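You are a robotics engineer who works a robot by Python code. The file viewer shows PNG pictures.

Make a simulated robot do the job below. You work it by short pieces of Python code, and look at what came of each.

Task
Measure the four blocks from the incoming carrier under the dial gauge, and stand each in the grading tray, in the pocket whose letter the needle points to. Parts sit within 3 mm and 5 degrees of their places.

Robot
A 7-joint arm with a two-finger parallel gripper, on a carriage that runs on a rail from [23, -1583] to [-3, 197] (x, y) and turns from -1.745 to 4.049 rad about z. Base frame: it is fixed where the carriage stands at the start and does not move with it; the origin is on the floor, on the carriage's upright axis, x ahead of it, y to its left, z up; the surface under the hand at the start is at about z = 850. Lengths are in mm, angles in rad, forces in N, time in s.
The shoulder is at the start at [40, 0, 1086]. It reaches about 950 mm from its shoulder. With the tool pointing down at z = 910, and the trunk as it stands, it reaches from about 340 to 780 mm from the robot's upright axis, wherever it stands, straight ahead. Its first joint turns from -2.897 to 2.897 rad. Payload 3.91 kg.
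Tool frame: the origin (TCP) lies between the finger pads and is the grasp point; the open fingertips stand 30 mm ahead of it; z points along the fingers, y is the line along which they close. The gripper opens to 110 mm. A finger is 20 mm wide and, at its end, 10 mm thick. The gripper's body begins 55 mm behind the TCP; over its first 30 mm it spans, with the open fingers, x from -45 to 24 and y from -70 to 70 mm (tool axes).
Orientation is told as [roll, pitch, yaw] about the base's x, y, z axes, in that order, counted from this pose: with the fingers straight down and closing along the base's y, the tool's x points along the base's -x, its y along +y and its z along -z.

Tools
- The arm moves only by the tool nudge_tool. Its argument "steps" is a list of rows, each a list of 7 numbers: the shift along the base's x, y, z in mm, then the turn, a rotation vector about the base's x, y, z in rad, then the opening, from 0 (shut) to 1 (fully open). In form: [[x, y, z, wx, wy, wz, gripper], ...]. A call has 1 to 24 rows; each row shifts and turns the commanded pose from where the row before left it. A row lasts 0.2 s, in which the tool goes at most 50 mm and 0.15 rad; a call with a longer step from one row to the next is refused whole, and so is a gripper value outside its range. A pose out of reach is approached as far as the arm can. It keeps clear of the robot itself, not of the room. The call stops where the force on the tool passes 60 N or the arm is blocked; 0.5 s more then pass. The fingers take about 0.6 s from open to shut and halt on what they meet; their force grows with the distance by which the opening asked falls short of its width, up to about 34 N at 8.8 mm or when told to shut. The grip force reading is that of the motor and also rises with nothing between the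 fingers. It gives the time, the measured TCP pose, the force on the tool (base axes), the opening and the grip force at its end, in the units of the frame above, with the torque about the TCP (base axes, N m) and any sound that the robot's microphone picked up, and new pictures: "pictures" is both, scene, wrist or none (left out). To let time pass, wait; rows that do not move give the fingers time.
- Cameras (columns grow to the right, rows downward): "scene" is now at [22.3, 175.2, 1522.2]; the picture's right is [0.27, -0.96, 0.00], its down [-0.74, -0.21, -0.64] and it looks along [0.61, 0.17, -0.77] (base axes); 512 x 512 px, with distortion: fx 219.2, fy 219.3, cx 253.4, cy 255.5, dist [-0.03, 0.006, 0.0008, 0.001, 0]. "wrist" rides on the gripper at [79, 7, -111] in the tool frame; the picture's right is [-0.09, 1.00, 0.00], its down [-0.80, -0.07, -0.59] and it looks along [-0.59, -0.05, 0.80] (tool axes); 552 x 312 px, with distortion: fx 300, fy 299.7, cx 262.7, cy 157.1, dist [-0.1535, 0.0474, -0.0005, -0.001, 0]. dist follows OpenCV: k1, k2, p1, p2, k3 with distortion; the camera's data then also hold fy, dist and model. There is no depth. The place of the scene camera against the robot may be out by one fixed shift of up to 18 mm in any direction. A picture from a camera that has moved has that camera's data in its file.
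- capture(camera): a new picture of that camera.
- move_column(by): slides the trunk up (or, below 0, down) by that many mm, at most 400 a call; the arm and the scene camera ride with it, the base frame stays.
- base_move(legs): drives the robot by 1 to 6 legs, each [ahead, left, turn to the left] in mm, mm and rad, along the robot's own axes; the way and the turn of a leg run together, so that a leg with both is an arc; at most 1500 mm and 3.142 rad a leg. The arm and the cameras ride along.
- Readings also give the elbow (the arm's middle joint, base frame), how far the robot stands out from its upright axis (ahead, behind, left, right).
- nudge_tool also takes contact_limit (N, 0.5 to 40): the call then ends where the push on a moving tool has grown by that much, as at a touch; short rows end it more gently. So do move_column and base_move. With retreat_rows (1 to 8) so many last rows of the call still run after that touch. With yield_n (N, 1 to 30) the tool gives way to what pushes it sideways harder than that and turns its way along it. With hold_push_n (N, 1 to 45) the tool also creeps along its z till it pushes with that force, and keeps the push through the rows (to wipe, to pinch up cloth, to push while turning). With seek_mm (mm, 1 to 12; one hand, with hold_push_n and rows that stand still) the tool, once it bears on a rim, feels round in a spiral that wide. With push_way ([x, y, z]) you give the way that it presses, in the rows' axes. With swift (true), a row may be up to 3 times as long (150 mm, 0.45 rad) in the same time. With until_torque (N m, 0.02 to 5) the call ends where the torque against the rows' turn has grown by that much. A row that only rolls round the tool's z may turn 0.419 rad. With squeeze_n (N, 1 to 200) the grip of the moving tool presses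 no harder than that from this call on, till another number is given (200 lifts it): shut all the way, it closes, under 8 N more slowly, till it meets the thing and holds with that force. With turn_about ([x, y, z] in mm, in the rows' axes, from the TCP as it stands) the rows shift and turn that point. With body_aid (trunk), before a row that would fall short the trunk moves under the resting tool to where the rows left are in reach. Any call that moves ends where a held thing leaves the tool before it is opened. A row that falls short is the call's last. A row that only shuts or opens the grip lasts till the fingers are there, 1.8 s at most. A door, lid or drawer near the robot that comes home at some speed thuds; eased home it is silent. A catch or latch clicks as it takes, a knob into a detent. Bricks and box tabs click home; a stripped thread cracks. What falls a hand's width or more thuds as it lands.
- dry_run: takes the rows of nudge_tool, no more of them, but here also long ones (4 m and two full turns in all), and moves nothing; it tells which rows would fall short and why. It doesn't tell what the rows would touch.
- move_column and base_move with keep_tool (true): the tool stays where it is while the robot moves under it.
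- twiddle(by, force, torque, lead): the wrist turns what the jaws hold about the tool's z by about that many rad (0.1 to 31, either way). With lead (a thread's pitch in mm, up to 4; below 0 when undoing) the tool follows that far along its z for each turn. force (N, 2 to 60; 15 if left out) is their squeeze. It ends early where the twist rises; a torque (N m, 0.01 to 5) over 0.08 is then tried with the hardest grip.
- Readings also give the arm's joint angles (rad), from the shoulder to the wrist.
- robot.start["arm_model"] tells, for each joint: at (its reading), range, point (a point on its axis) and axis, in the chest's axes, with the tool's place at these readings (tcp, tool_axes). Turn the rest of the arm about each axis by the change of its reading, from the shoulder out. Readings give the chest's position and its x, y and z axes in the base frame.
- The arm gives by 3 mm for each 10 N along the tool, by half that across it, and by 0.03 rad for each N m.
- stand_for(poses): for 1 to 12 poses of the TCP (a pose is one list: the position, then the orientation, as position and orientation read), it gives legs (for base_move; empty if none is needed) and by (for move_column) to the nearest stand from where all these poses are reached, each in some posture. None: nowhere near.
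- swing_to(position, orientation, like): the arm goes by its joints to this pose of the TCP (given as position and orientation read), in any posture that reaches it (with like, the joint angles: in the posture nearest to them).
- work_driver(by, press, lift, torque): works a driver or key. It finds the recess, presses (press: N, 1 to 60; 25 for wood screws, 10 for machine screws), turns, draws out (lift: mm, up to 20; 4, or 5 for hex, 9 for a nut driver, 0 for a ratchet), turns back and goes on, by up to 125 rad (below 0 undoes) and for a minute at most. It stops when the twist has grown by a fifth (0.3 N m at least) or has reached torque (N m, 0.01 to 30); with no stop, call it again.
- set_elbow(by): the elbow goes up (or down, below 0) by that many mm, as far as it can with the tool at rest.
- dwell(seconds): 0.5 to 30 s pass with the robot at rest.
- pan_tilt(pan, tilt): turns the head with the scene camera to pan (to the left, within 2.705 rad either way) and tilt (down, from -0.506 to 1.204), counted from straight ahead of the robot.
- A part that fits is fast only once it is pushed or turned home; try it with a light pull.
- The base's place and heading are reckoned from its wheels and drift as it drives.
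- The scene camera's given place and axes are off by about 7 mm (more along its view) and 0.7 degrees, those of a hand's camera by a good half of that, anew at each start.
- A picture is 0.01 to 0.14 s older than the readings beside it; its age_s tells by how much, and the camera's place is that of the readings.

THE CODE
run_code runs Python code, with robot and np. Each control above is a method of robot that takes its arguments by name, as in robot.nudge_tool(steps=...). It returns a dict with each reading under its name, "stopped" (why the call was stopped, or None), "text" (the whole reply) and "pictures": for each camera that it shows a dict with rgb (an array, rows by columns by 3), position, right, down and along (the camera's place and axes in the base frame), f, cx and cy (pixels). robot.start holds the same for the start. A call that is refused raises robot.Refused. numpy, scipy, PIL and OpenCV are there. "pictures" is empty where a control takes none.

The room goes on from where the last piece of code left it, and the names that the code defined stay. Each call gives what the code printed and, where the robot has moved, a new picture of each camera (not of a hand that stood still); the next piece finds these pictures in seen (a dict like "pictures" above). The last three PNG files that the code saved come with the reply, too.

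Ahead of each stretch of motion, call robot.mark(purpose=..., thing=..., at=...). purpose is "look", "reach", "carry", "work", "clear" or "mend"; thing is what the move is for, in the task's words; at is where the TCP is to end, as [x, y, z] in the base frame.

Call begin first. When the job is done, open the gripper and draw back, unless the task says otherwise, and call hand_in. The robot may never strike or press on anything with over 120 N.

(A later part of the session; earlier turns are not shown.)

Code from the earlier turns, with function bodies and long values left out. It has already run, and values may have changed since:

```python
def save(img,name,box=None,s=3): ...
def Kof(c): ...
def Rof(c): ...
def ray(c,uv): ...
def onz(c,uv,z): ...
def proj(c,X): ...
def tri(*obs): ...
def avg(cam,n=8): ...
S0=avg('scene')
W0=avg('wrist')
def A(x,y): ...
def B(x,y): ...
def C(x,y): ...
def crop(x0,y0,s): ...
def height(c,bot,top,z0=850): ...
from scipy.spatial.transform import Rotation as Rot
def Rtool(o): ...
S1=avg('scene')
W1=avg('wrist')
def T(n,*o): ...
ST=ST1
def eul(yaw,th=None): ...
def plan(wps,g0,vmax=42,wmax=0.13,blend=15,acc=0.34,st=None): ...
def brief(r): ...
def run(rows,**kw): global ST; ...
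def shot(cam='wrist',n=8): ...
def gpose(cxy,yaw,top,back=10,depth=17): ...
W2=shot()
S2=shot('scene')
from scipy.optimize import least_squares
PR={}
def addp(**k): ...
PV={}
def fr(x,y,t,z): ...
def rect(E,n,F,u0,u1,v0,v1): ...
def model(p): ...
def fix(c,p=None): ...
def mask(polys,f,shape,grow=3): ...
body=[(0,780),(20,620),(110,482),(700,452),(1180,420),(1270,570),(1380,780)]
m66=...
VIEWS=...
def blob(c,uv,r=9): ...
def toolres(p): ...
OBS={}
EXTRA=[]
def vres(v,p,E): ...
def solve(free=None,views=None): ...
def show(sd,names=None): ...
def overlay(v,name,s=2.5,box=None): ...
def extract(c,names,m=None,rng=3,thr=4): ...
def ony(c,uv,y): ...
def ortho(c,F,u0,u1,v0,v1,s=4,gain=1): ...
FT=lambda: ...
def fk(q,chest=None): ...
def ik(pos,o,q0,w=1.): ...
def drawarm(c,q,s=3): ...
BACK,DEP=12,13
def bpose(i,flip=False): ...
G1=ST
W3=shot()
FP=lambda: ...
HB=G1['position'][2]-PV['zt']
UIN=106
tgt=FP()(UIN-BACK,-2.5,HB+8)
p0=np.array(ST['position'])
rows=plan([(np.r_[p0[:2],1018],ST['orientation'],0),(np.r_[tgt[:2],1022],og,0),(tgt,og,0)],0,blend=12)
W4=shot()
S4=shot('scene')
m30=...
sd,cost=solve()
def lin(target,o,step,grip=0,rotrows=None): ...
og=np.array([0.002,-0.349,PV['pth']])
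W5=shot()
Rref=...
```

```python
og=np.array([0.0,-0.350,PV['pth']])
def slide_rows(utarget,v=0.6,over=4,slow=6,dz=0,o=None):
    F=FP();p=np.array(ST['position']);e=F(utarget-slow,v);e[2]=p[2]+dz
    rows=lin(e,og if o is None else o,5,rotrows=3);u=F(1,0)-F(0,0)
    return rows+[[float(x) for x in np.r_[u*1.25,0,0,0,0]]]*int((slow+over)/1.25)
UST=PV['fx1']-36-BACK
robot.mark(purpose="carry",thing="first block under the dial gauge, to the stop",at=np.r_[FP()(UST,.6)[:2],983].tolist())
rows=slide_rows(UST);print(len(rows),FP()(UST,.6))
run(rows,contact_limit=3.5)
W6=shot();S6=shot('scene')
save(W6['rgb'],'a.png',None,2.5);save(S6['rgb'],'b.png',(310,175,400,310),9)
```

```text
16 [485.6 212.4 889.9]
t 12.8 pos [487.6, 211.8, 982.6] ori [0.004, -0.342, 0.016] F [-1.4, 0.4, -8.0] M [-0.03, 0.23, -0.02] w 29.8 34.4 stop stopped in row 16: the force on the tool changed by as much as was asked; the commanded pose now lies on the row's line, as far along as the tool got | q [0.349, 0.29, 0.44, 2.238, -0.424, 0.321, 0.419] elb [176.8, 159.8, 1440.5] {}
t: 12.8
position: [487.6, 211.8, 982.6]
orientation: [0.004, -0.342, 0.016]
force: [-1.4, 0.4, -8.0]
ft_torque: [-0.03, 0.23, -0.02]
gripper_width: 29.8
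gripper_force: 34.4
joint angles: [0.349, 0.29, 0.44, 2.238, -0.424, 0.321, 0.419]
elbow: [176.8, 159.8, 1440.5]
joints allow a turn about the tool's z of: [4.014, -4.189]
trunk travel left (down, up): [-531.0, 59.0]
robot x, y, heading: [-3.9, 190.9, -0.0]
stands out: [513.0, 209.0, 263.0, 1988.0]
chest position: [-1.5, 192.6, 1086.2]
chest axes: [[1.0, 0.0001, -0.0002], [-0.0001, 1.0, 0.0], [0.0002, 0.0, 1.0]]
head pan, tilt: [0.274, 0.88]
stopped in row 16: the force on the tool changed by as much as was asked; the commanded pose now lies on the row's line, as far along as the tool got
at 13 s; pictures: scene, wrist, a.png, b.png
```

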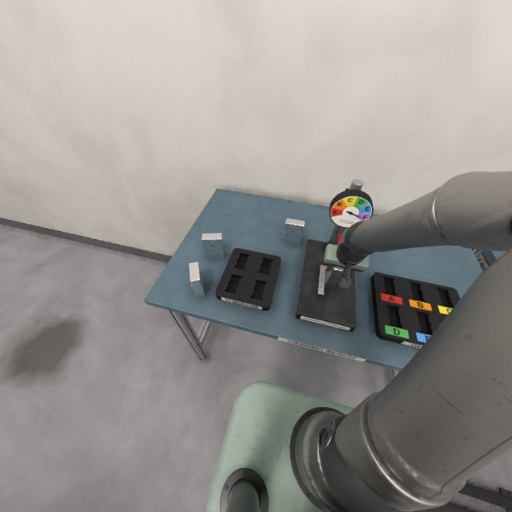

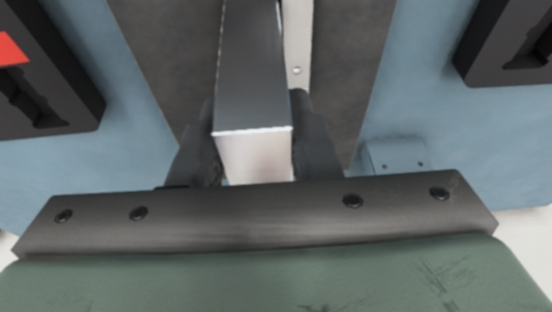

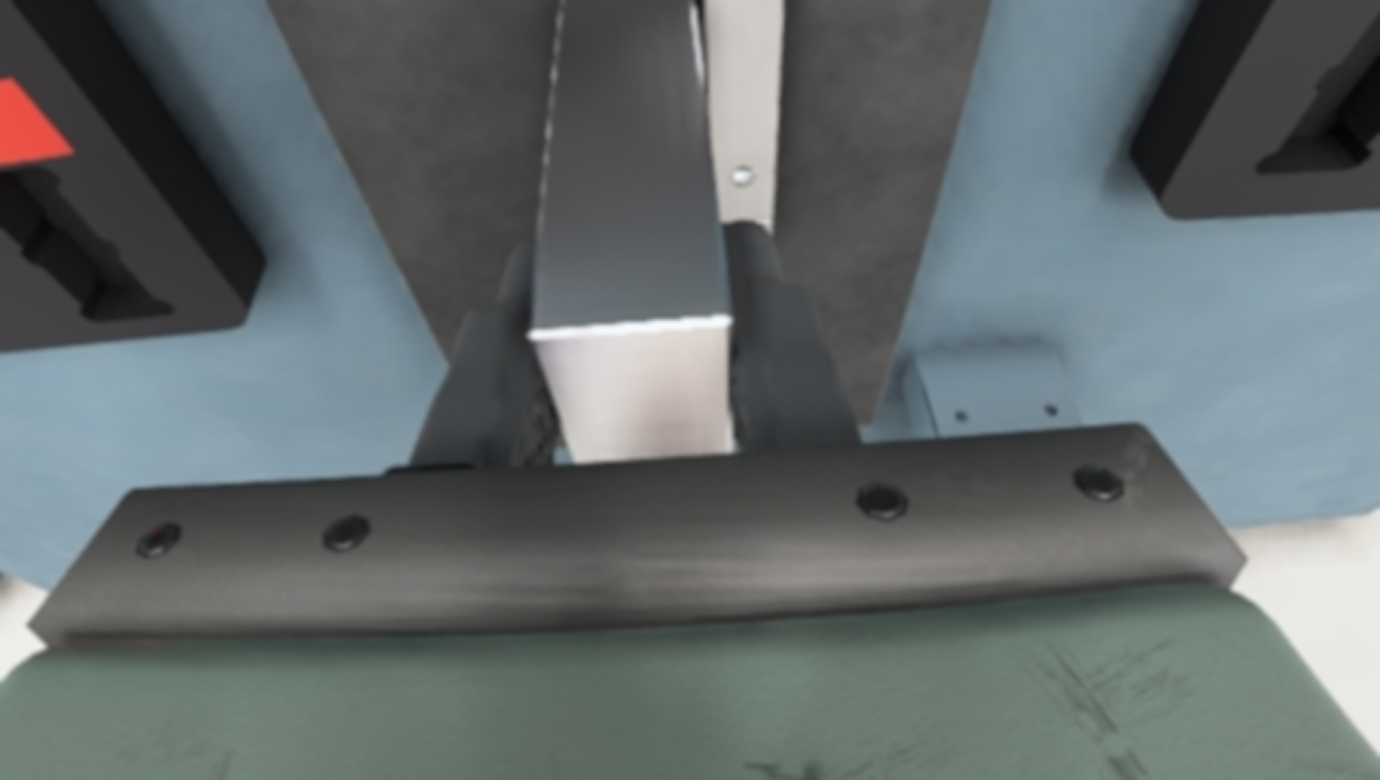

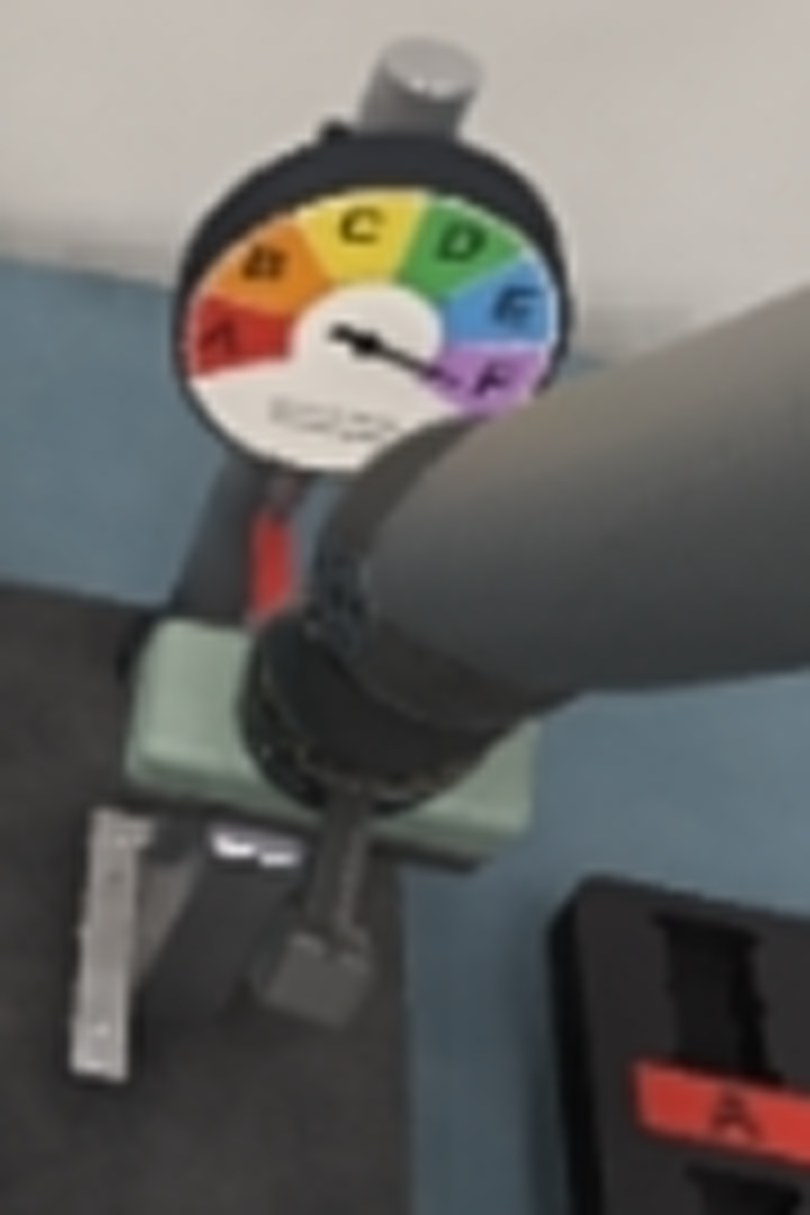

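```python
robot.mark(purpose="work",thing="first block: let it stand free under the dial gauge and read the needle",at=list(ST['position']))
def still(w,n=1): return [[0,0,0,0,0,0,w/110]]*n
run(still(40,5))
W7=shot();S7=shot('scene')
save(W7['rgb'],'a.png',None,2.5);save(S7['rgb'],'b.png',(310,175,400,310),9)
```

```text
t 14.2 pos [487.5, 211.7, 982.8] ori [0.007, -0.35, 0.016] F [0.3, -0.1, 0.2] M [0.02, 0.03, -0.01] w 40.0 0.0 stop None | q [0.349, 0.288, 0.438, 2.243, -0.426, 0.309, 0.421] elb [174.0, 158.8, 1439.9] {'mean force': [-0.37, 0.15, -1.23]}
at 14 s; pictures: scene, wrist, a.png, b.png
```

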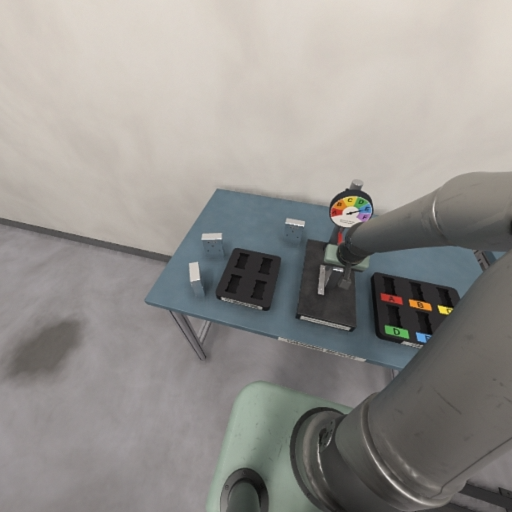

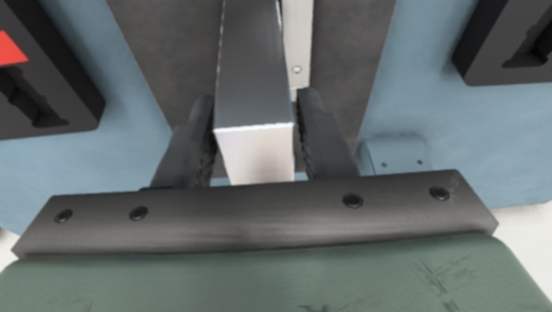

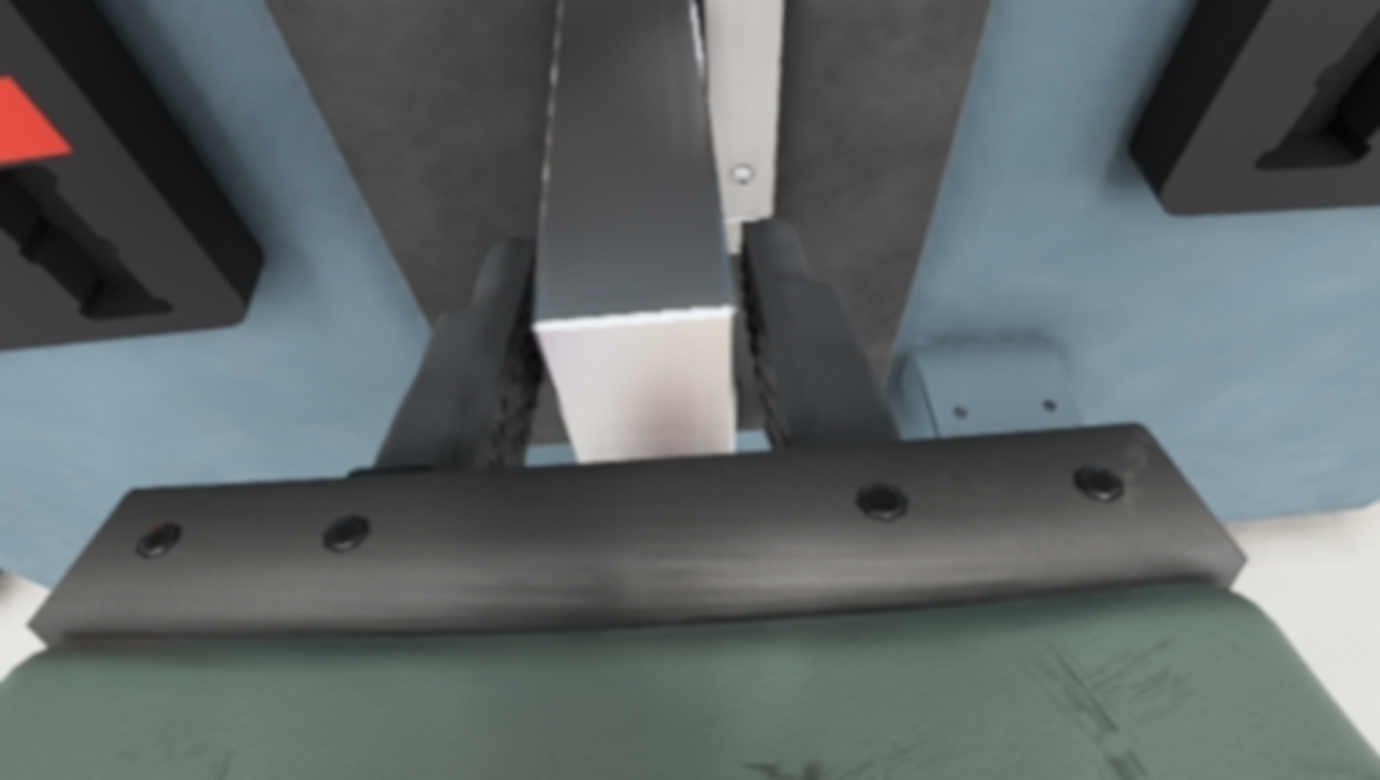

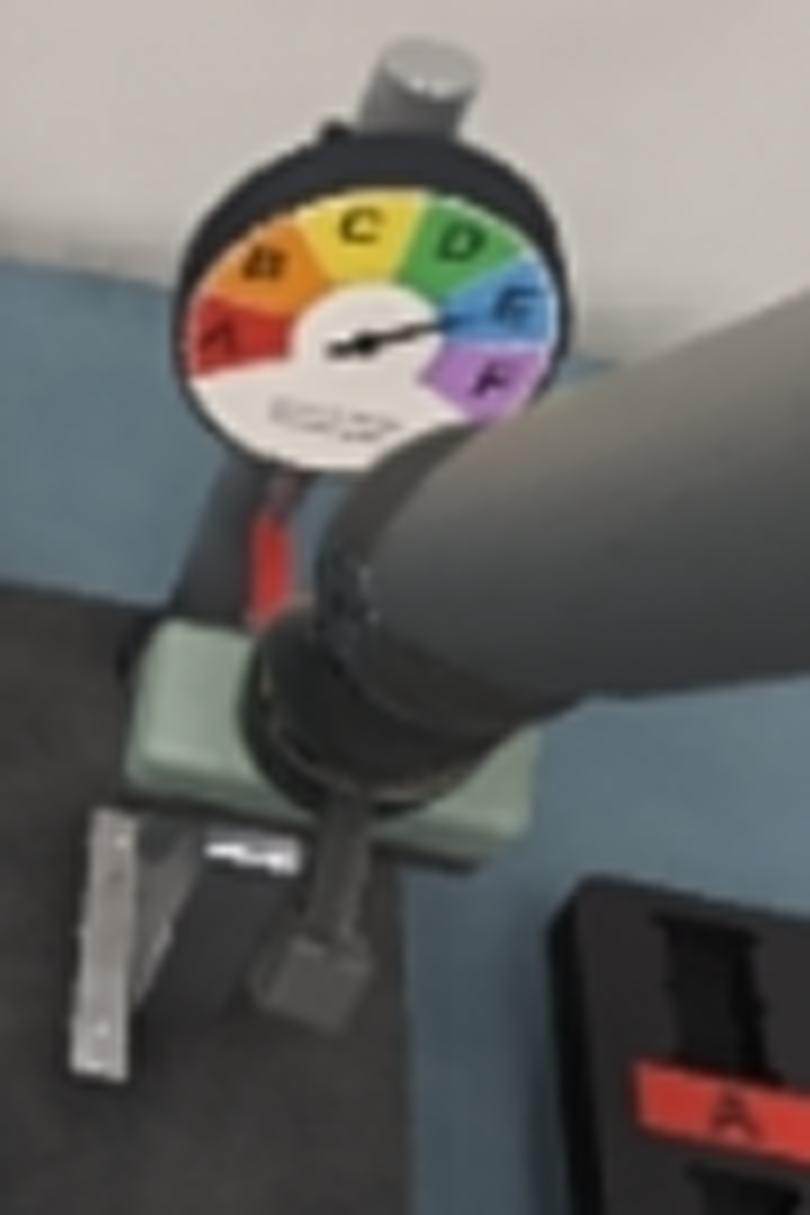

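```python
GRADE={1:'E'}
ST=robot.dwell(seconds=0.6)
robot.mark(purpose="reach",thing="first block",at=list(ST['position']))
run(still(0));G=ST;WG=shot()
TC=np.array([79.2,6.1,-110.7])
def tcp_of(c):
    st=c['st'];Rt=Rtool(st['orientation']);return .5*(c['position']-Rt@TC)+.5*np.array(st['position'])
print(tcp_of(W6),tcp_of(W7),tcp_of(WG))
def pocket(L_,back,h):
    k='DEFABC'.index(L_);return FT()(52.3+(k//3)*PV['dx']-back,-(k%3)*PV['dy'],h)
HB=tcp_of(WG)[2]-PV['pz'];print(HB)
p0=np.array(ST['position']);ux=FP()(1,0)-FP()(0,0);uy=FP()(0,1)-FP()(0,0)
SAG=np.array([-0.6,0,1.7]);ot=np.array([0,G['orientation'][1]-0.003,PV['tth']])
tgt=pocket('E',11.5,HB+12)+SAG
rows=plan([(p0-46*ux-3*uy+[0,0,2],ot,0),(p0-60*ux-25*uy+[0,0,30],ot,0),(np.r_[tgt[:2],1020],ot,0),(tgt,ot,0)],0,blend=8,acc=.25)
print(len(rows),robot.dry_run(steps=rows)['text']);print(p0+np.cumsum(np.array(rows)[:,:3],0))
robot.mark(purpose="carry",thing="first block to pocket E of the grading tray",at=pocket('E',11.5,HB-20).tolist())
run(rows)
W8=shot();S8=shot('scene')
save(W8['rgb'],'a.png',None,2.5);save(S8['rgb'],'b.png',(340,220,500,380),6)
```

```text
t 15.4 pos [487.6, 211.9, 982.8] ori [0.004, -0.351, 0.015] F [-0.1, 0.7, -0.1] M [-0.06, 0.0, -0.01] w 29.8 33.8 stop None | q [0.346, 0.288, 0.435, 2.243, -0.429, 0.311, 0.424] elb [174.0, 158.8, 1439.9] {'mean force': [0.3, 0.52, -0.04]}
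[487.2 211.2 982.7] [487.  212.2 982.5] [487.2 212.3 982.6]
92.75526990110495
13 every row is in reach
[[ 477.6  211.1  983.2]
 [ 457.7  209.4  984.2]
 [ 435.8  198.4  997. ]
 [ 427.   165.6 1013.3]
 [ 424.9  125.5 1014.4]
 [ 422.8   85.5 1015.4]
 [ 420.6   45.5 1016.5]
 [ 418.5    5.5 1017.5]
 [ 416.4  -34.6 1018.6]
 [ 414.7  -66.6 1019.4]
 [ 413.6  -88.2 1013.6]
 [ 413.5  -89.5  997.7]
 [ 413.5  -89.5  989.7]]
t 18.4 pos [412.9, -90.0, 990.5] ori [-0.001, -0.355, 0.017] F [0.8, 0.1, -5.2] M [0.02, 0.09, 0.03] w 29.9 34.2 stop None | q [1.197, 0.363, 0.518, 2.124, 0.145, 0.436, -0.873] elb [117.6, 46.4, 1430.7] {}
at 18 s; pictures: scene, wrist, a.png, b.png
```

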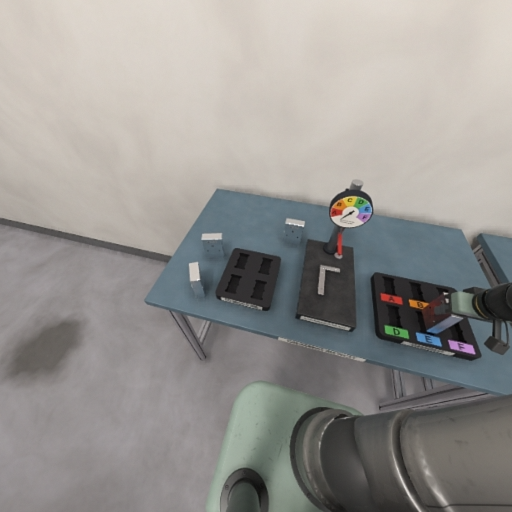

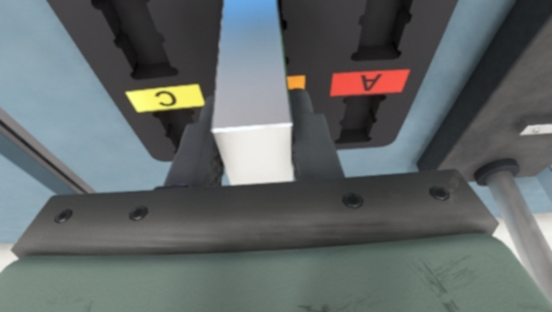

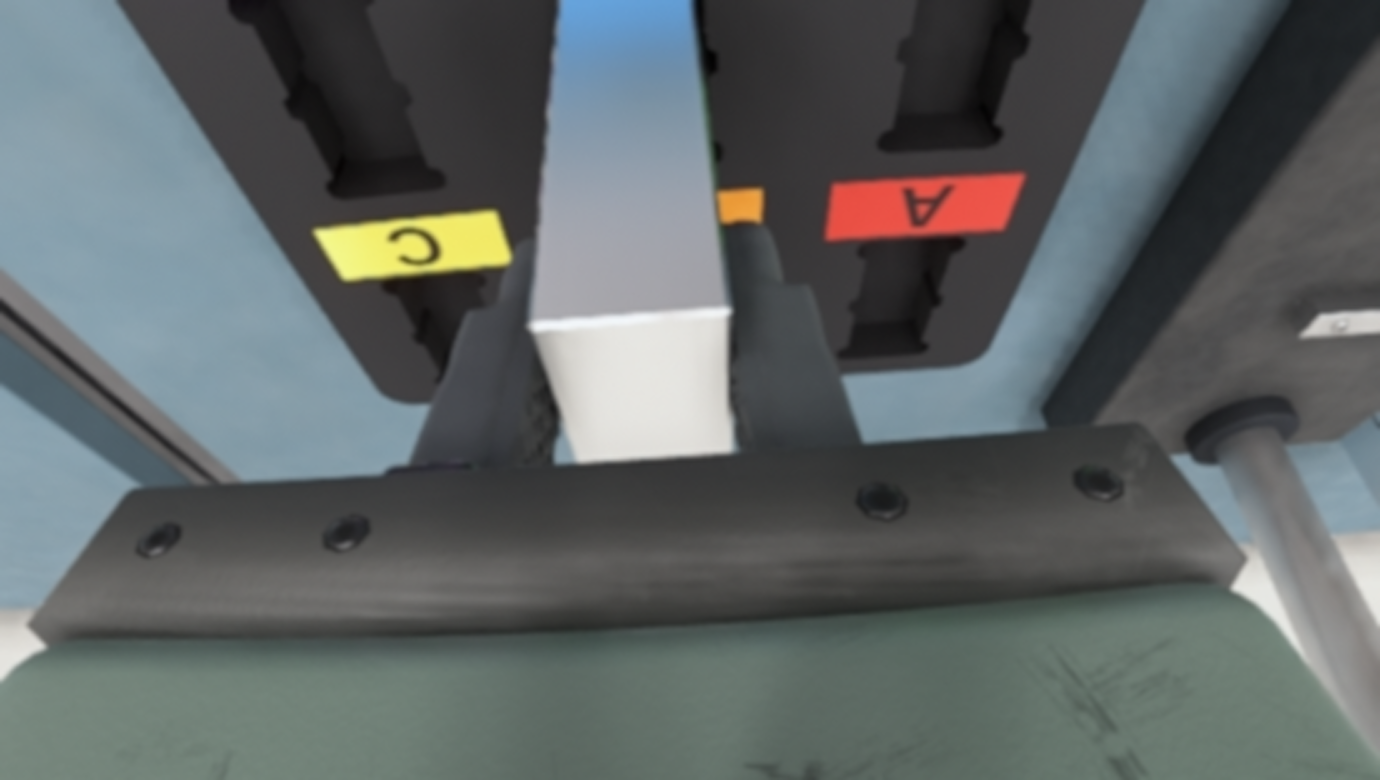

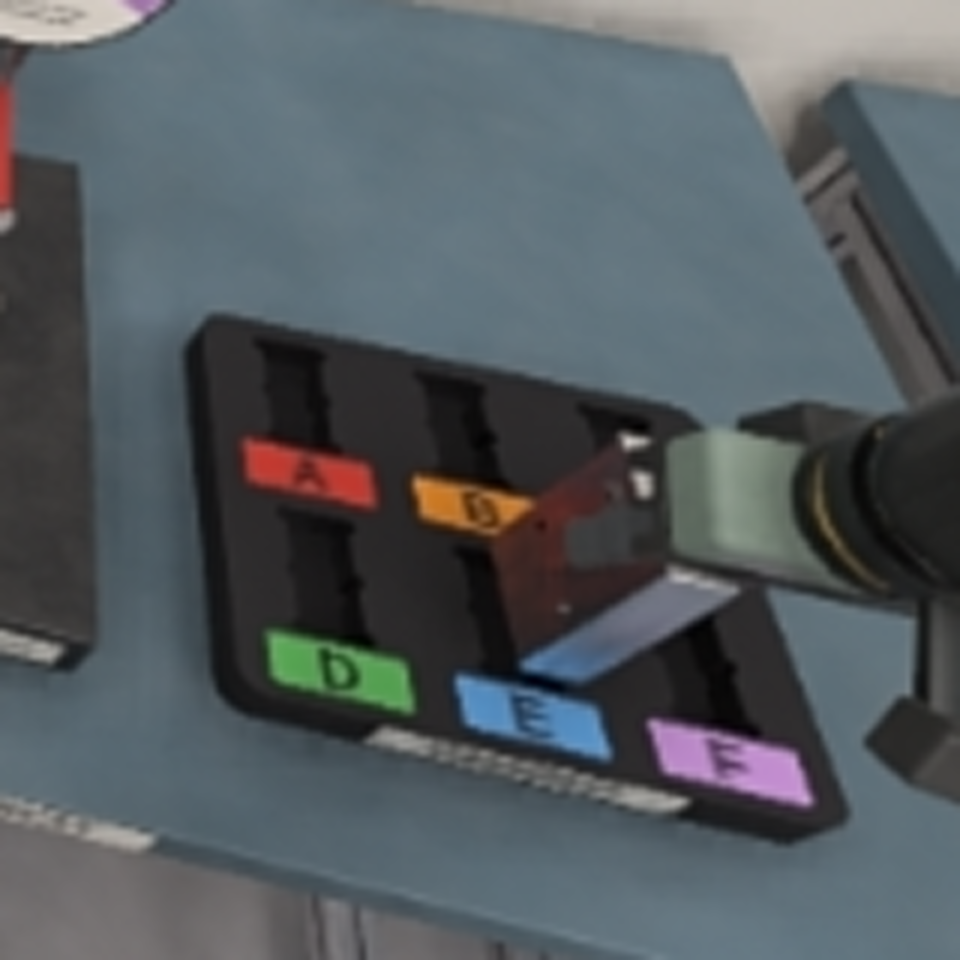

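```python
addp(pu=(52.3,3),pL=(74,3),pW=(33,3),pv=(0,.3),pdz=(-.4,.3))
_model=model
def model(p):
    E=_model(p);F=fr(p['tx'],p['ty'],p['tth'],p['tz']+p['pdz'])
    for k,n in enumerate('DEFABC'):
        u=(k//3)*p['dx']+p['pu'];v=-(k%3)*p['dy']+p['pv'];l=p['pL']/2;w=p['pW']/2
        E[f'P{n}.b']=(F(u+l,v-w),F(u+l,v+w))
        for s,sn in((1,'l'),(-1,'r')):
            E[f'P{n}.{sn}1']=(F(u-29,v+s*w),F(u-5,v+s*w));E[f'P{n}.{sn}2']=(F(u+5,v+s*w),F(u+29,v+s*w))
    F=fr(p['cx'],p['cy'],p['cth'],p['cz'])
    for k in range(4):
        u=(k//2)*p['cdx'];v=(k%2)*p['cdy'];l=p['pL']/2;w=p['pW']/2
        E[f'K{k}.b']=(F(u+l,v-w),F(u+l,v+w));E[f'K{k}.f']=(F(u-l,v-w),F(u-l,v+w))
        for s,sn in((1,'l'),(-1,'r')):
            E[f'K{k}.{sn}1']=(F(u-29,v+s*w),F(u-5,v+s*w));E[f'K{k}.{sn}2']=(F(u+5,v+s*w),F(u+29,v+s*w))
    return E
addp(cdx=(103,5),cdy=(90,5));PV.update(cx=590-757/4,cy=600-656/4,cth=.018,cz=882.5)
_fix=fix
def fix(c,p=None):
    p=p or PV;o=_fix(c,p);v=c.get('id')
    if v and v+'_x' in p:
        R=Rot.from_rotvec([p[v+'_r'+x] for x in 'xyz']).as_matrix()@Rof(o)
        o.update(position=o['position']+[p[v+'_'+x] for x in 'xyz'],right=R[:,0],down=R[:,1],along=R[:,2])
    return o
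def addview(v,c,n,m,rng=3):
    c['id']=v;VIEWS[v]=(c,n,m)
    if v[0]=='W':
        for x in 'xyz': addp(**{v+'_'+x:(0,.5),v+'_r'+x:(0,.001)})
    OBS[v]=extract(c,n,m,rng,thr=2.5)
KK=['K0','K1','K2','K3']
add={'W0':KK+['PD','PE'],'W1':KK,'W2':KK,'W3':KK,'W4':['PA','PD','K2']}
for v in add: c,n,m=VIEWS[v];addview(v,c,n+add[v],m)
addview('WG1',WG,['f1.l','f1.r','LA','PA','K2',('pl.r',0,.8),('pl.l',0,.9)],m30)
addview('W8',W8,['LA','LB','LC','PA','PD','PF','PC','f2.r','f2.b','f2.f'],m30)
def solve(free=None,views=None,nfev=8):
    free=free or list(PR);views=views or list(OBS);cache={}
    own=lambda n:n.split('_')[0] if '_' in n else None
    def res(x):
        p=dict(PV);p.update(zip(free,x));gk=tuple(xx for n,xx in zip(free,x) if not own(n));r=[]
        if gk not in cache: cache[gk]=model(p)
        for v in views:
            key=(gk,v,tuple(xx for n,xx in zip(free,x) if own(n)==v))
            if key not in cache:
                o=[np.zeros(0)]
                for e,d in vres(v,p,cache[gk]):
                    d=np.sign(d)*np.sqrt(2*.25*(np.sqrt(1+d*d/.25)-1))
                    o.append(d/.2/np.sqrt(len(d))*(1 if v[0]=='W' else .6)*min(1.5,np.sqrt(len(d)/8))*(.6 if e[0] in 'PKp' else 1))
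                cache[key]=np.concatenate(o)
            r.append(cache[key])
        r.append(toolres(p));r.append([(p[n]-PR[n][0])/PR[n][1] for n in free]);r.append([f(p) for f in EXTRA])
        return np.concatenate(r)
    s=least_squares(res,[PV[n] for n in free],x_scale=[PR[n][1] for n in free],max_nfev=nfev)
    PV.update(zip(free,s.x));sd=np.sqrt(np.diag(np.linalg.inv(s.jac.T@s.jac)));return dict(zip(free,sd)),s.cost
import time;t0=time.time()
sd,cost=solve(nfev=5);print(cost,time.time()-t0)
for v,(c,n,m) in VIEWS.items(): OBS[v]=extract(c,n,m,2,thr=2.5)
sd,cost=solve(nfev=5);print(cost)
show(sd,[n for n in sd if '_' not in n])
for v in OBS:
    print(v,np.array([PV.get(v+'_'+x,0) for x in 'xyz']),1000*np.array([PV.get(v+'_r'+x,0) for x in 'xyz']),[(e,round(float(d.mean()),2)) for e,d in vres(v,PV,model(PV)) if abs(d.mean())>.45])
overlay('W8','a.png')
def held(cg,cn,v=None):
    """block bottom centre, axes now, given it stood at the stop in view cg"""
    A_,B_=fix(cg),fix(cn);Rd=Rof(B_)@Rof(A_).T;F=FP()
    t=A_['position']-Rtool(cg['st']['orientation'])@(TC+[PV['wt'+x] for x in 'xyz']);ny=Rtool(cg['st']['orientation'])[:,1]
    X0=F(PV['fx1']-36,0);uy=F(0,1)-F(0,0);v=((t-X0)@ny)/(uy@ny);X=X0+v*uy
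    return Rd@(X-A_['position'])+B_['position'],Rd@ny,Rd@[0,0,1],v,(X-t)@(F(1,0)-F(0,0))
X,ny,up,v,bk=held(WG,W8);print(X,ny*1000,up*1000,v,bk,'pocket',FT()(PV['pu'],-PV['dy']+PV['pv']))
```

```text
136.09680811069754 11.048919677734375
134.31877433751524
wtx -5.9±0.8; wrx -0.0021±0.0010; stx 2.4±2.7; srx 0.0068±0.0029; wty 2.3±0.3; wry 0.0007±0.0009; sty -13.2±1.3; sry 0.0081±0.0017; wtz -1.4±0.9; wrz 0.0002±0.0009; stz -2.2±2.5; srz -0.0041±0.0010; ox -0.3±0.3; oy 0.3±0.5; oth -0.0007±0.0008; wb 0.1079±0.0419; sb 0.0724±0.0336; wf 1.0008±0.0014; sf 0.9995±0.0036; L 71.7±0.2; Wd 29.4±0.1; zt 849.5±1.1; px 349.0±0.8; py 211.1±0.4; pth 0.0144±0.0016; pz 887.8±1.0; pw 178.5±0.5; pl 334.5±3.2; fz 900.5±0.9; fx0 79.0±0.4; fx1 185.7±0.5; fx2 200.7±0.5; fy0 16.4±0.2; fy1 33.7±0.1; fy2 -33.5±0.4; tx 373.0±0.8; ty 1.3±0.4; tth 0.0145±0.0012; tz 879.3±0.9; dx 115.0±0.2; dy 90.1±0.1; lw 65.6±0.2; lh 25.8±0.1; cx 402.6±0.7; cy 437.2±0.4; cth 0.0135±0.0013; cz 879.3±0.9; b1x 382.0±0.7; b1y 344.9±0.3; b1t -0.3211±0.0026; b1z 954.0±0.9; b2x 528.2±1.5; b2y 649.3±1.7; b2t 1.8910±0.0129; b2z 953.4±1.8; b3x 366.0±0.9; b3y 642.5±0.7; b3t 0.5099±0.0043; b3z 954.5±1.3; b4x 688.2±8.3; b4y 368.5±1.2; b4t 1.6031±0.0479; b4z 954.5±7.0; s1y 46.3±1.3; s2y 25.4±0.7; sx 23.8±1.2; sz -64.3±1.6; tipx 10.2±0.8; tipz 28.9±0.8; pu 53.0±0.2; pL 75.4±0.2; pW 33.3±0.1; pv -0.0003±0.0814; pdz -0.3218±0.1091; cdx 104.0±0.2; cdy 90.1±0.2
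W0 [ 0.3  0.7 -1.1] [-0.6  0.2  0.6] []
W1 [0.1 0.  0.1] [-0.6 -0.  -0.3] []
W2 [-0.5  0.6 -0.2] [ 1.5  1.1 -1. ] []
S0 [0 0 0] [0 0 0] []
S1 [0 0 0] [0 0 0] []
S2 [0 0 0] [0 0 0] []
W3 [-0.2 -0.8  0.3] [ 0.2 -0.3  0.3] []
W4 [ 0.4  0.2 -0. ] [ 1.2 -0.8  0.1] []
S4 [0 0 0] [0 0 0] []
WG1 [-0.3 -0.8  1.1] [-2.1 -0.5 -0.1] []
W8 [-0.1  0.3 -0.3] [ 0.7 -0.1  0.8] []
[425.3 -90.5 894.8] [-15.9 999.9  -3.3] [  -4.1    7.  1000. ] -0.8857453430568988 12.271118675182198 pocket [427.3 -88.  879.3]
at 18 s; pictures: a.png
```

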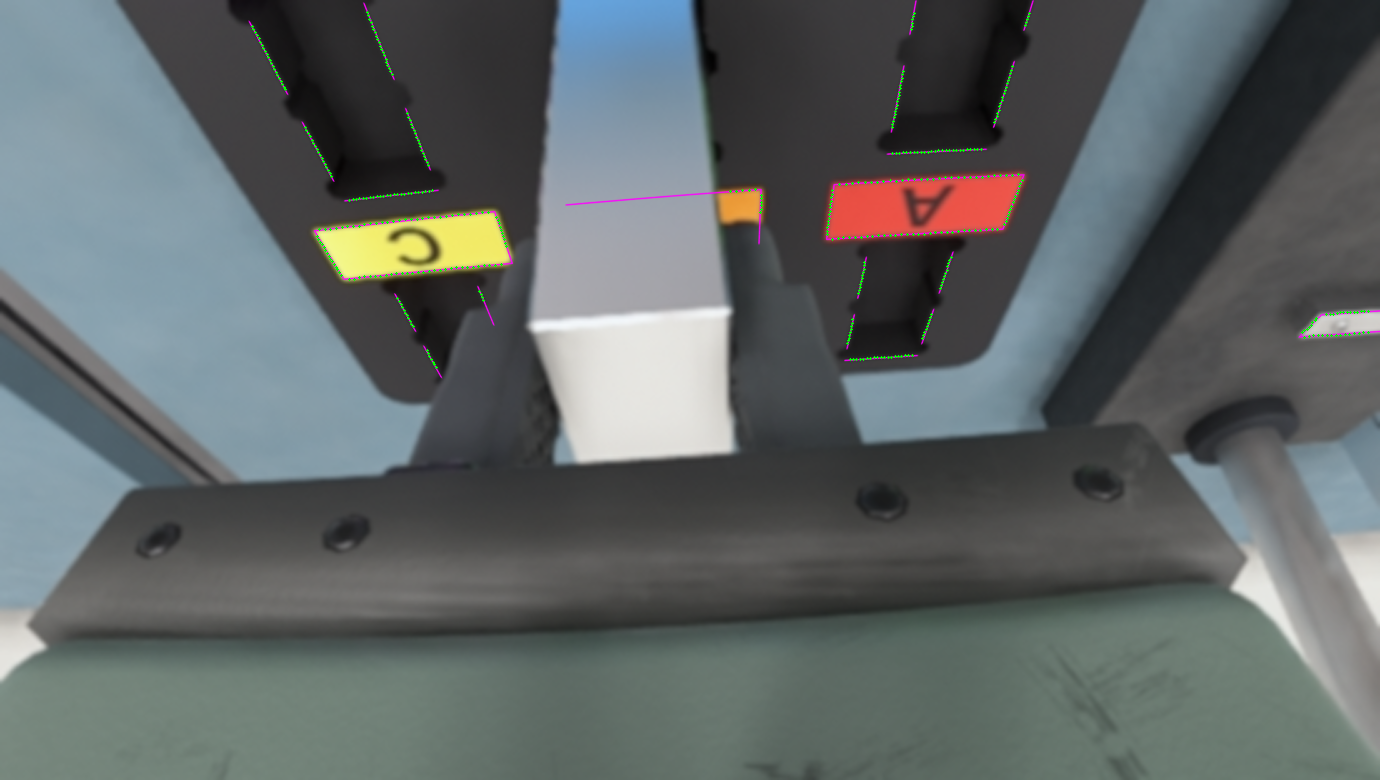

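```python
_model2=model
HELD=None
def model(p):
    E=_model2(p)
    if HELD is not None: E.update(hedges(HELD))
    return E
def hedges(h):
    R=Rot.from_euler('xyz',h[3:6]).as_matrix();F=lambda u,v,w:h[:3]+R@[u,v,w]   # h: top centre, euler
    return {'H.l':(F(-35.7,15,-.3),F(20,15,-.3)),'H.r':(F(-35.7,-15,-.3),F(20,-15,-.3)),'H.vl':(F(-35.7,15,-2),F(-35.7,15,-100)),'H.vr':(F(-35.7,-15,-2),F(-35.7,-15,-100)),'H.f':(F(-36,-15,-.4),F(-36,15,-.4))}
mbody=mask([body],C,W0['rgb'].shape,3)
def fitheld(c,h0,sds=(3,3,3,.01,.004,.01),name=None):
    global HELD
    HELD=np.array(h0,float);VIEWS['WH']=(c,['H'],mbody)
    for rng in (6,3,2):
        OBS['WH']=extract(c,['H'],mbody,rng)
        def r(h): return np.concatenate([d/.3/np.sqrt(len(d))*2 for e,d in vres('WH',PV,hedges(h))]+[(h-h0)/sds])
        s=least_squares(r,HELD,loss='soft_l1',x_scale=sds);HELD=s.x
    if name: overlay('WH',name,4,(180,0,330,200))
    h=HELD;HELD=None;del OBS['WH'],VIEWS['WH'];return h
HT=104.5
h=fitheld(W8,np.r_[X+up*HT,-.003,-.004,.016],name='a.png');print(h[:3],h[3:]*1000,'bottom',h[:3]-HT*Rot.from_euler('xyz',h[3:]).as_matrix()[:,2])
h2=fitheld(WG,np.r_[FP()(PV['fx1']-36,-.5,HT),0,0,.015],name='b.png');print(h2[:3],h2[3:]*1000,FP()(PV['fx1']-36,0,HT))
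print('pocket',FT()(PV['pu'],-PV['dy']+PV['pv']))
```

```text
[429.  -91.2 998.3] [-4.5 -6.3 14.6] bottom [429.6 -91.6 893.8]
[500.6 211.1 992.1] [ 5.2 28.7  7.1] [498.7 213.3 992.3]
pocket [427.3 -88.  879.3]
at 18 s; pictures: a.png, b.png
```

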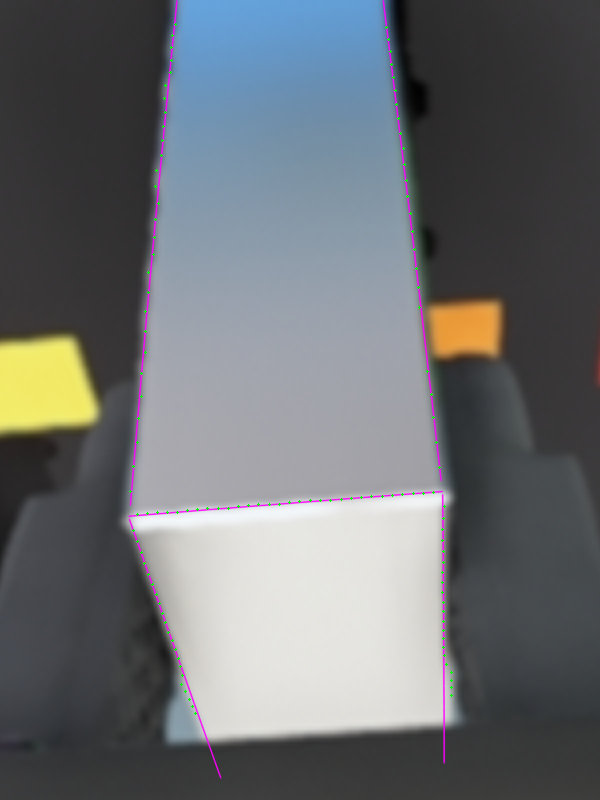

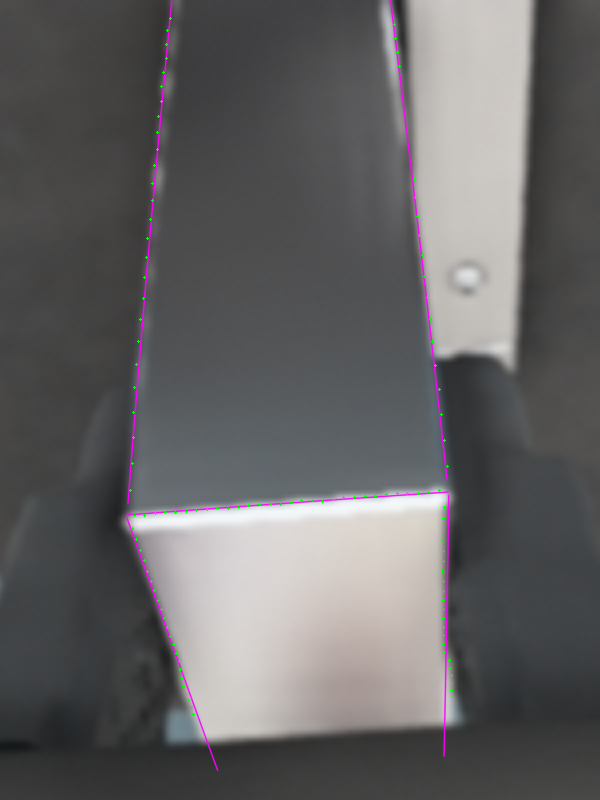

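```python
def down(dxy,w,total,first=8,step=4.5,last=4.5):
    rows=[[dxy[0]/2,dxy[1]/2,-first/2,w[0]/2,w[1]/2,w[2]/2,0]]*2
    n=int(np.ceil((total-first-last)/step));rows+=[[0,0,-(total-first-last)/n,0,0,0,0]]*n
    rows+=[[0,0,-1.5,0,0,0,0]]*int((last+6)/1.5)
    return [[float(x) for x in r] for r in rows]
run(down([2.0,2.5],[.004,.004,-.001],35),contact_limit=4.5)
W9=shot();S9=shot('scene')
save(W9['rgb'],'a.png',None,2.5);save(S9['rgb'],'b.png',(340,220,500,380),6)
```

```text
t 21.6 pos [415.4, -86.1, 953.1] ori [0.001, -0.352, 0.017] F [-0.5, 0.3, -5.5] M [-0.01, 0.08, 0.04] w 29.9 34.3 stop stopped in row 14: the force on the tool changed by as much as was asked; the commanded pose now lies on the row's line, as far along as the tool got | q [1.155, 0.44, 0.483, 2.145, 0.117, 0.344, -0.86] elb [131.5, 24.1, 1416.0] {}
t: 21.6
position: [415.4, -86.1, 953.1]
orientation: [0.001, -0.352, 0.017]
force: [-0.5, 0.3, -5.5]
ft_torque: [-0.01, 0.08, 0.04]
gripper_width: 29.9
gripper_force: 34.3
joint angles: [1.155, 0.44, 0.483, 2.145, 0.117, 0.344, -0.86]
elbow: [131.5, 24.1, 1416.0]
joints allow a turn about the tool's z of: [4.712, -3.316]
trunk travel left (down, up): [-532.0, 58.0]
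robot x, y, heading: [-3.9, 190.9, -0.0]
stands out: [440.0, 209.0, 263.0, 1988.0]
chest position: [-2.0, 193.0, 1086.3]
chest axes: [[1.0, 0.0001, -0.0002], [-0.0001, 1.0, 0.0002], [0.0002, -0.0002, 1.0]]
head pan, tilt: [0.274, 0.88]
stopped in row 14: the force on the tool changed by as much as was asked; the commanded pose now lies on the row's line, as far along as the tool got
at 22 s; pictures: scene, wrist, a.png, b.png
```

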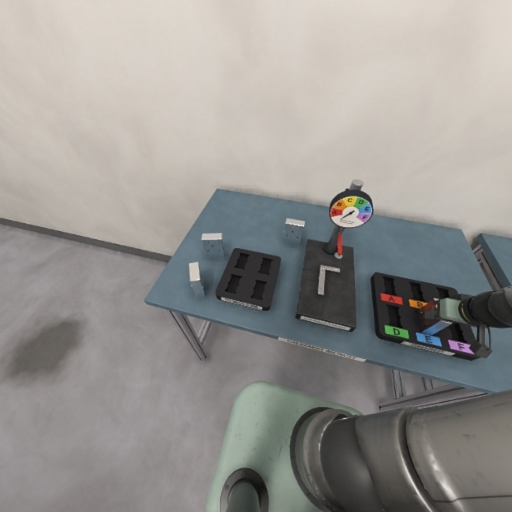

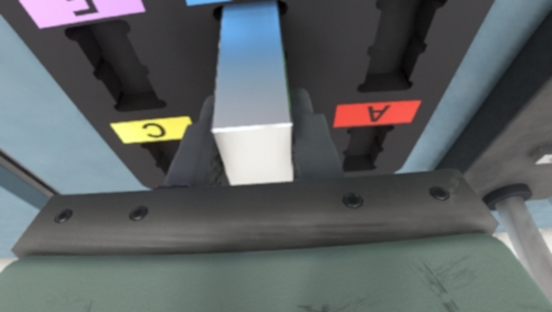

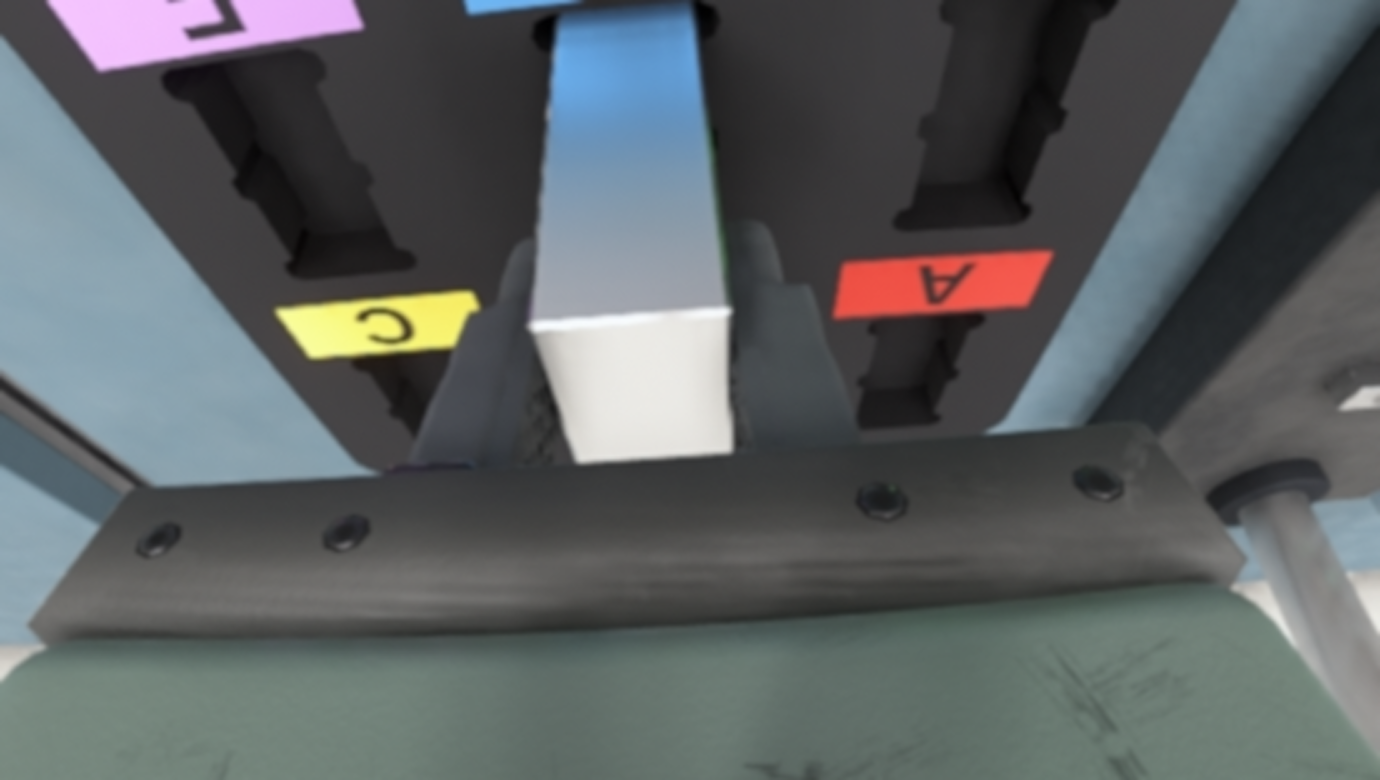

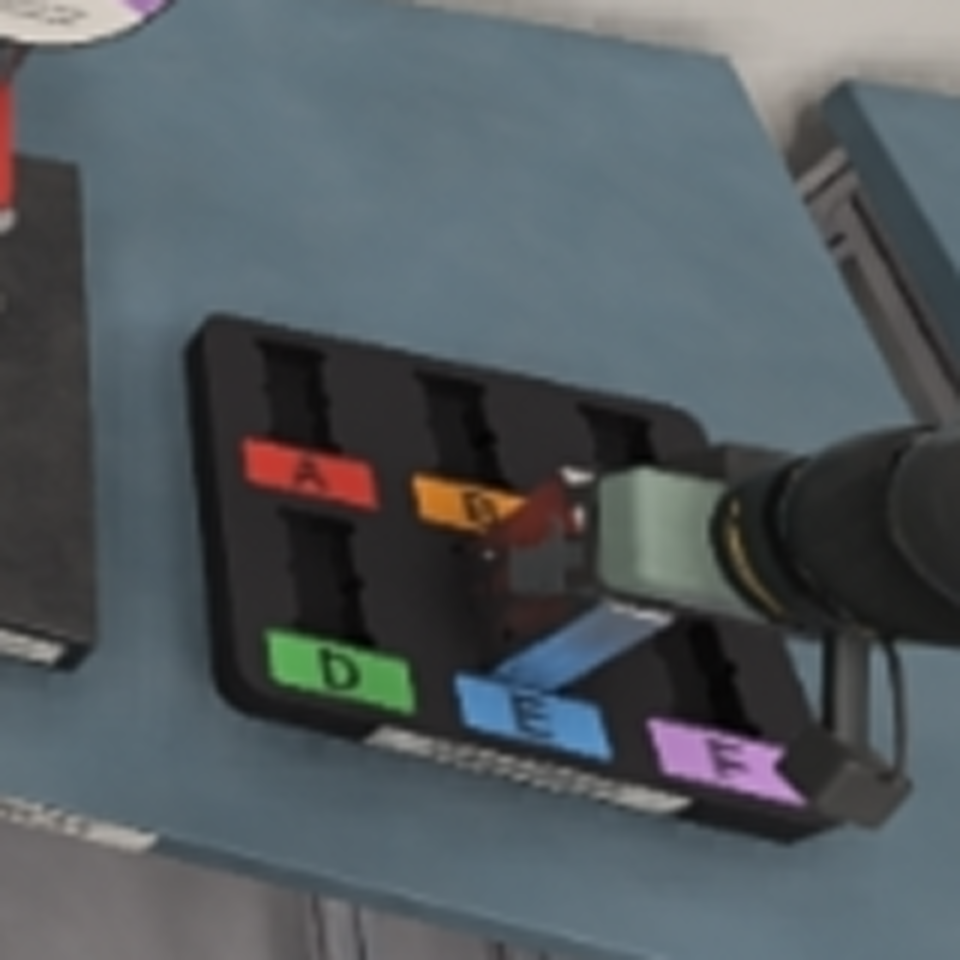

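```python
PLACED={'E':ST}
def leave_and_reach(i,flip=False,via=(),thing='',prev='',dist=72,do=True):
    g,o=bpose(i,flip);pre=g-dist*Rtool(o)[:,2];p0=np.array(ST['position'])
    rows=plan([(p0+[-10,0,88],ST['orientation'],54)]+list(via)+[(pre,o,66)],48,blend=14,vmax=48,wmax=.145)
    print(len(rows),pre,robot.dry_run(steps=rows[:24])['text'])
    if not do: return rows
    robot.mark(purpose="clear",thing=prev,at=(p0+[-8,0,75]).tolist())
    run([[0,0,-1.,0,0,0,48/110],[0,0,-.5,0,0,0,48/110]])
    robot.mark(purpose="reach",thing=thing,at=g.tolist())
    run(rows)
leave_and_reach(3,via=[(np.array([395,200,1042]),eul(.15),62)],thing='second block',prev='first block in pocket E')
W10=shot();S10=shot('scene')
addview('W10',W10,['b3','K1','K3'],m66,5)
print([(e,round(float(d.mean()),2)) for e,d in vres('W10',PV,model(PV))])
overlay('W10','a.png');save(S10['rgb'],'b.png',(340,220,500,380),6)
```

```text
19 [ 334.   624.6 1009.1] every row is in reach
t 22.2 pos [415.6, -88.0, 951.8] ori [0.0, -0.351, 0.02] F [-0.8, -0.4, -0.5] M [-0.03, 0.01, -0.05] w 47.8 0.0 stop None | q [1.154, 0.443, 0.482, 2.143, 0.115, 0.342, -0.859] elb [132.8, 24.9, 1415.6] {}
t 26.3 pos [332.8, 622.3, 1009.5] ori [-0.003, -0.345, 0.514] F [0.3, 0.0, 0.1] M [0.03, 0.03, -0.01] w 65.9 0.0 stop None | q [1.346, -0.578, 2.171, 1.96, 0.593, 0.578, 0.01] elb [18.7, 417.6, 1392.4] {}
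[('b3.b', -1.95), ('b3.r', 1.64), ('b3.l', 2.66), ('K1.b', 1.14), ('K1.l1', -0.73), ('K1.l2', -0.55), ('K1.r1', -0.42), ('K1.r2', -0.5), ('K3.b', 1.01), ('K3.f', 1.14), ('K3.l1', -0.55), ('K3.l2', -0.51), ('K3.r1', -0.54), ('K3.r2', -0.45)]
at 26 s; pictures: scene, wrist, a.png, b.png
```

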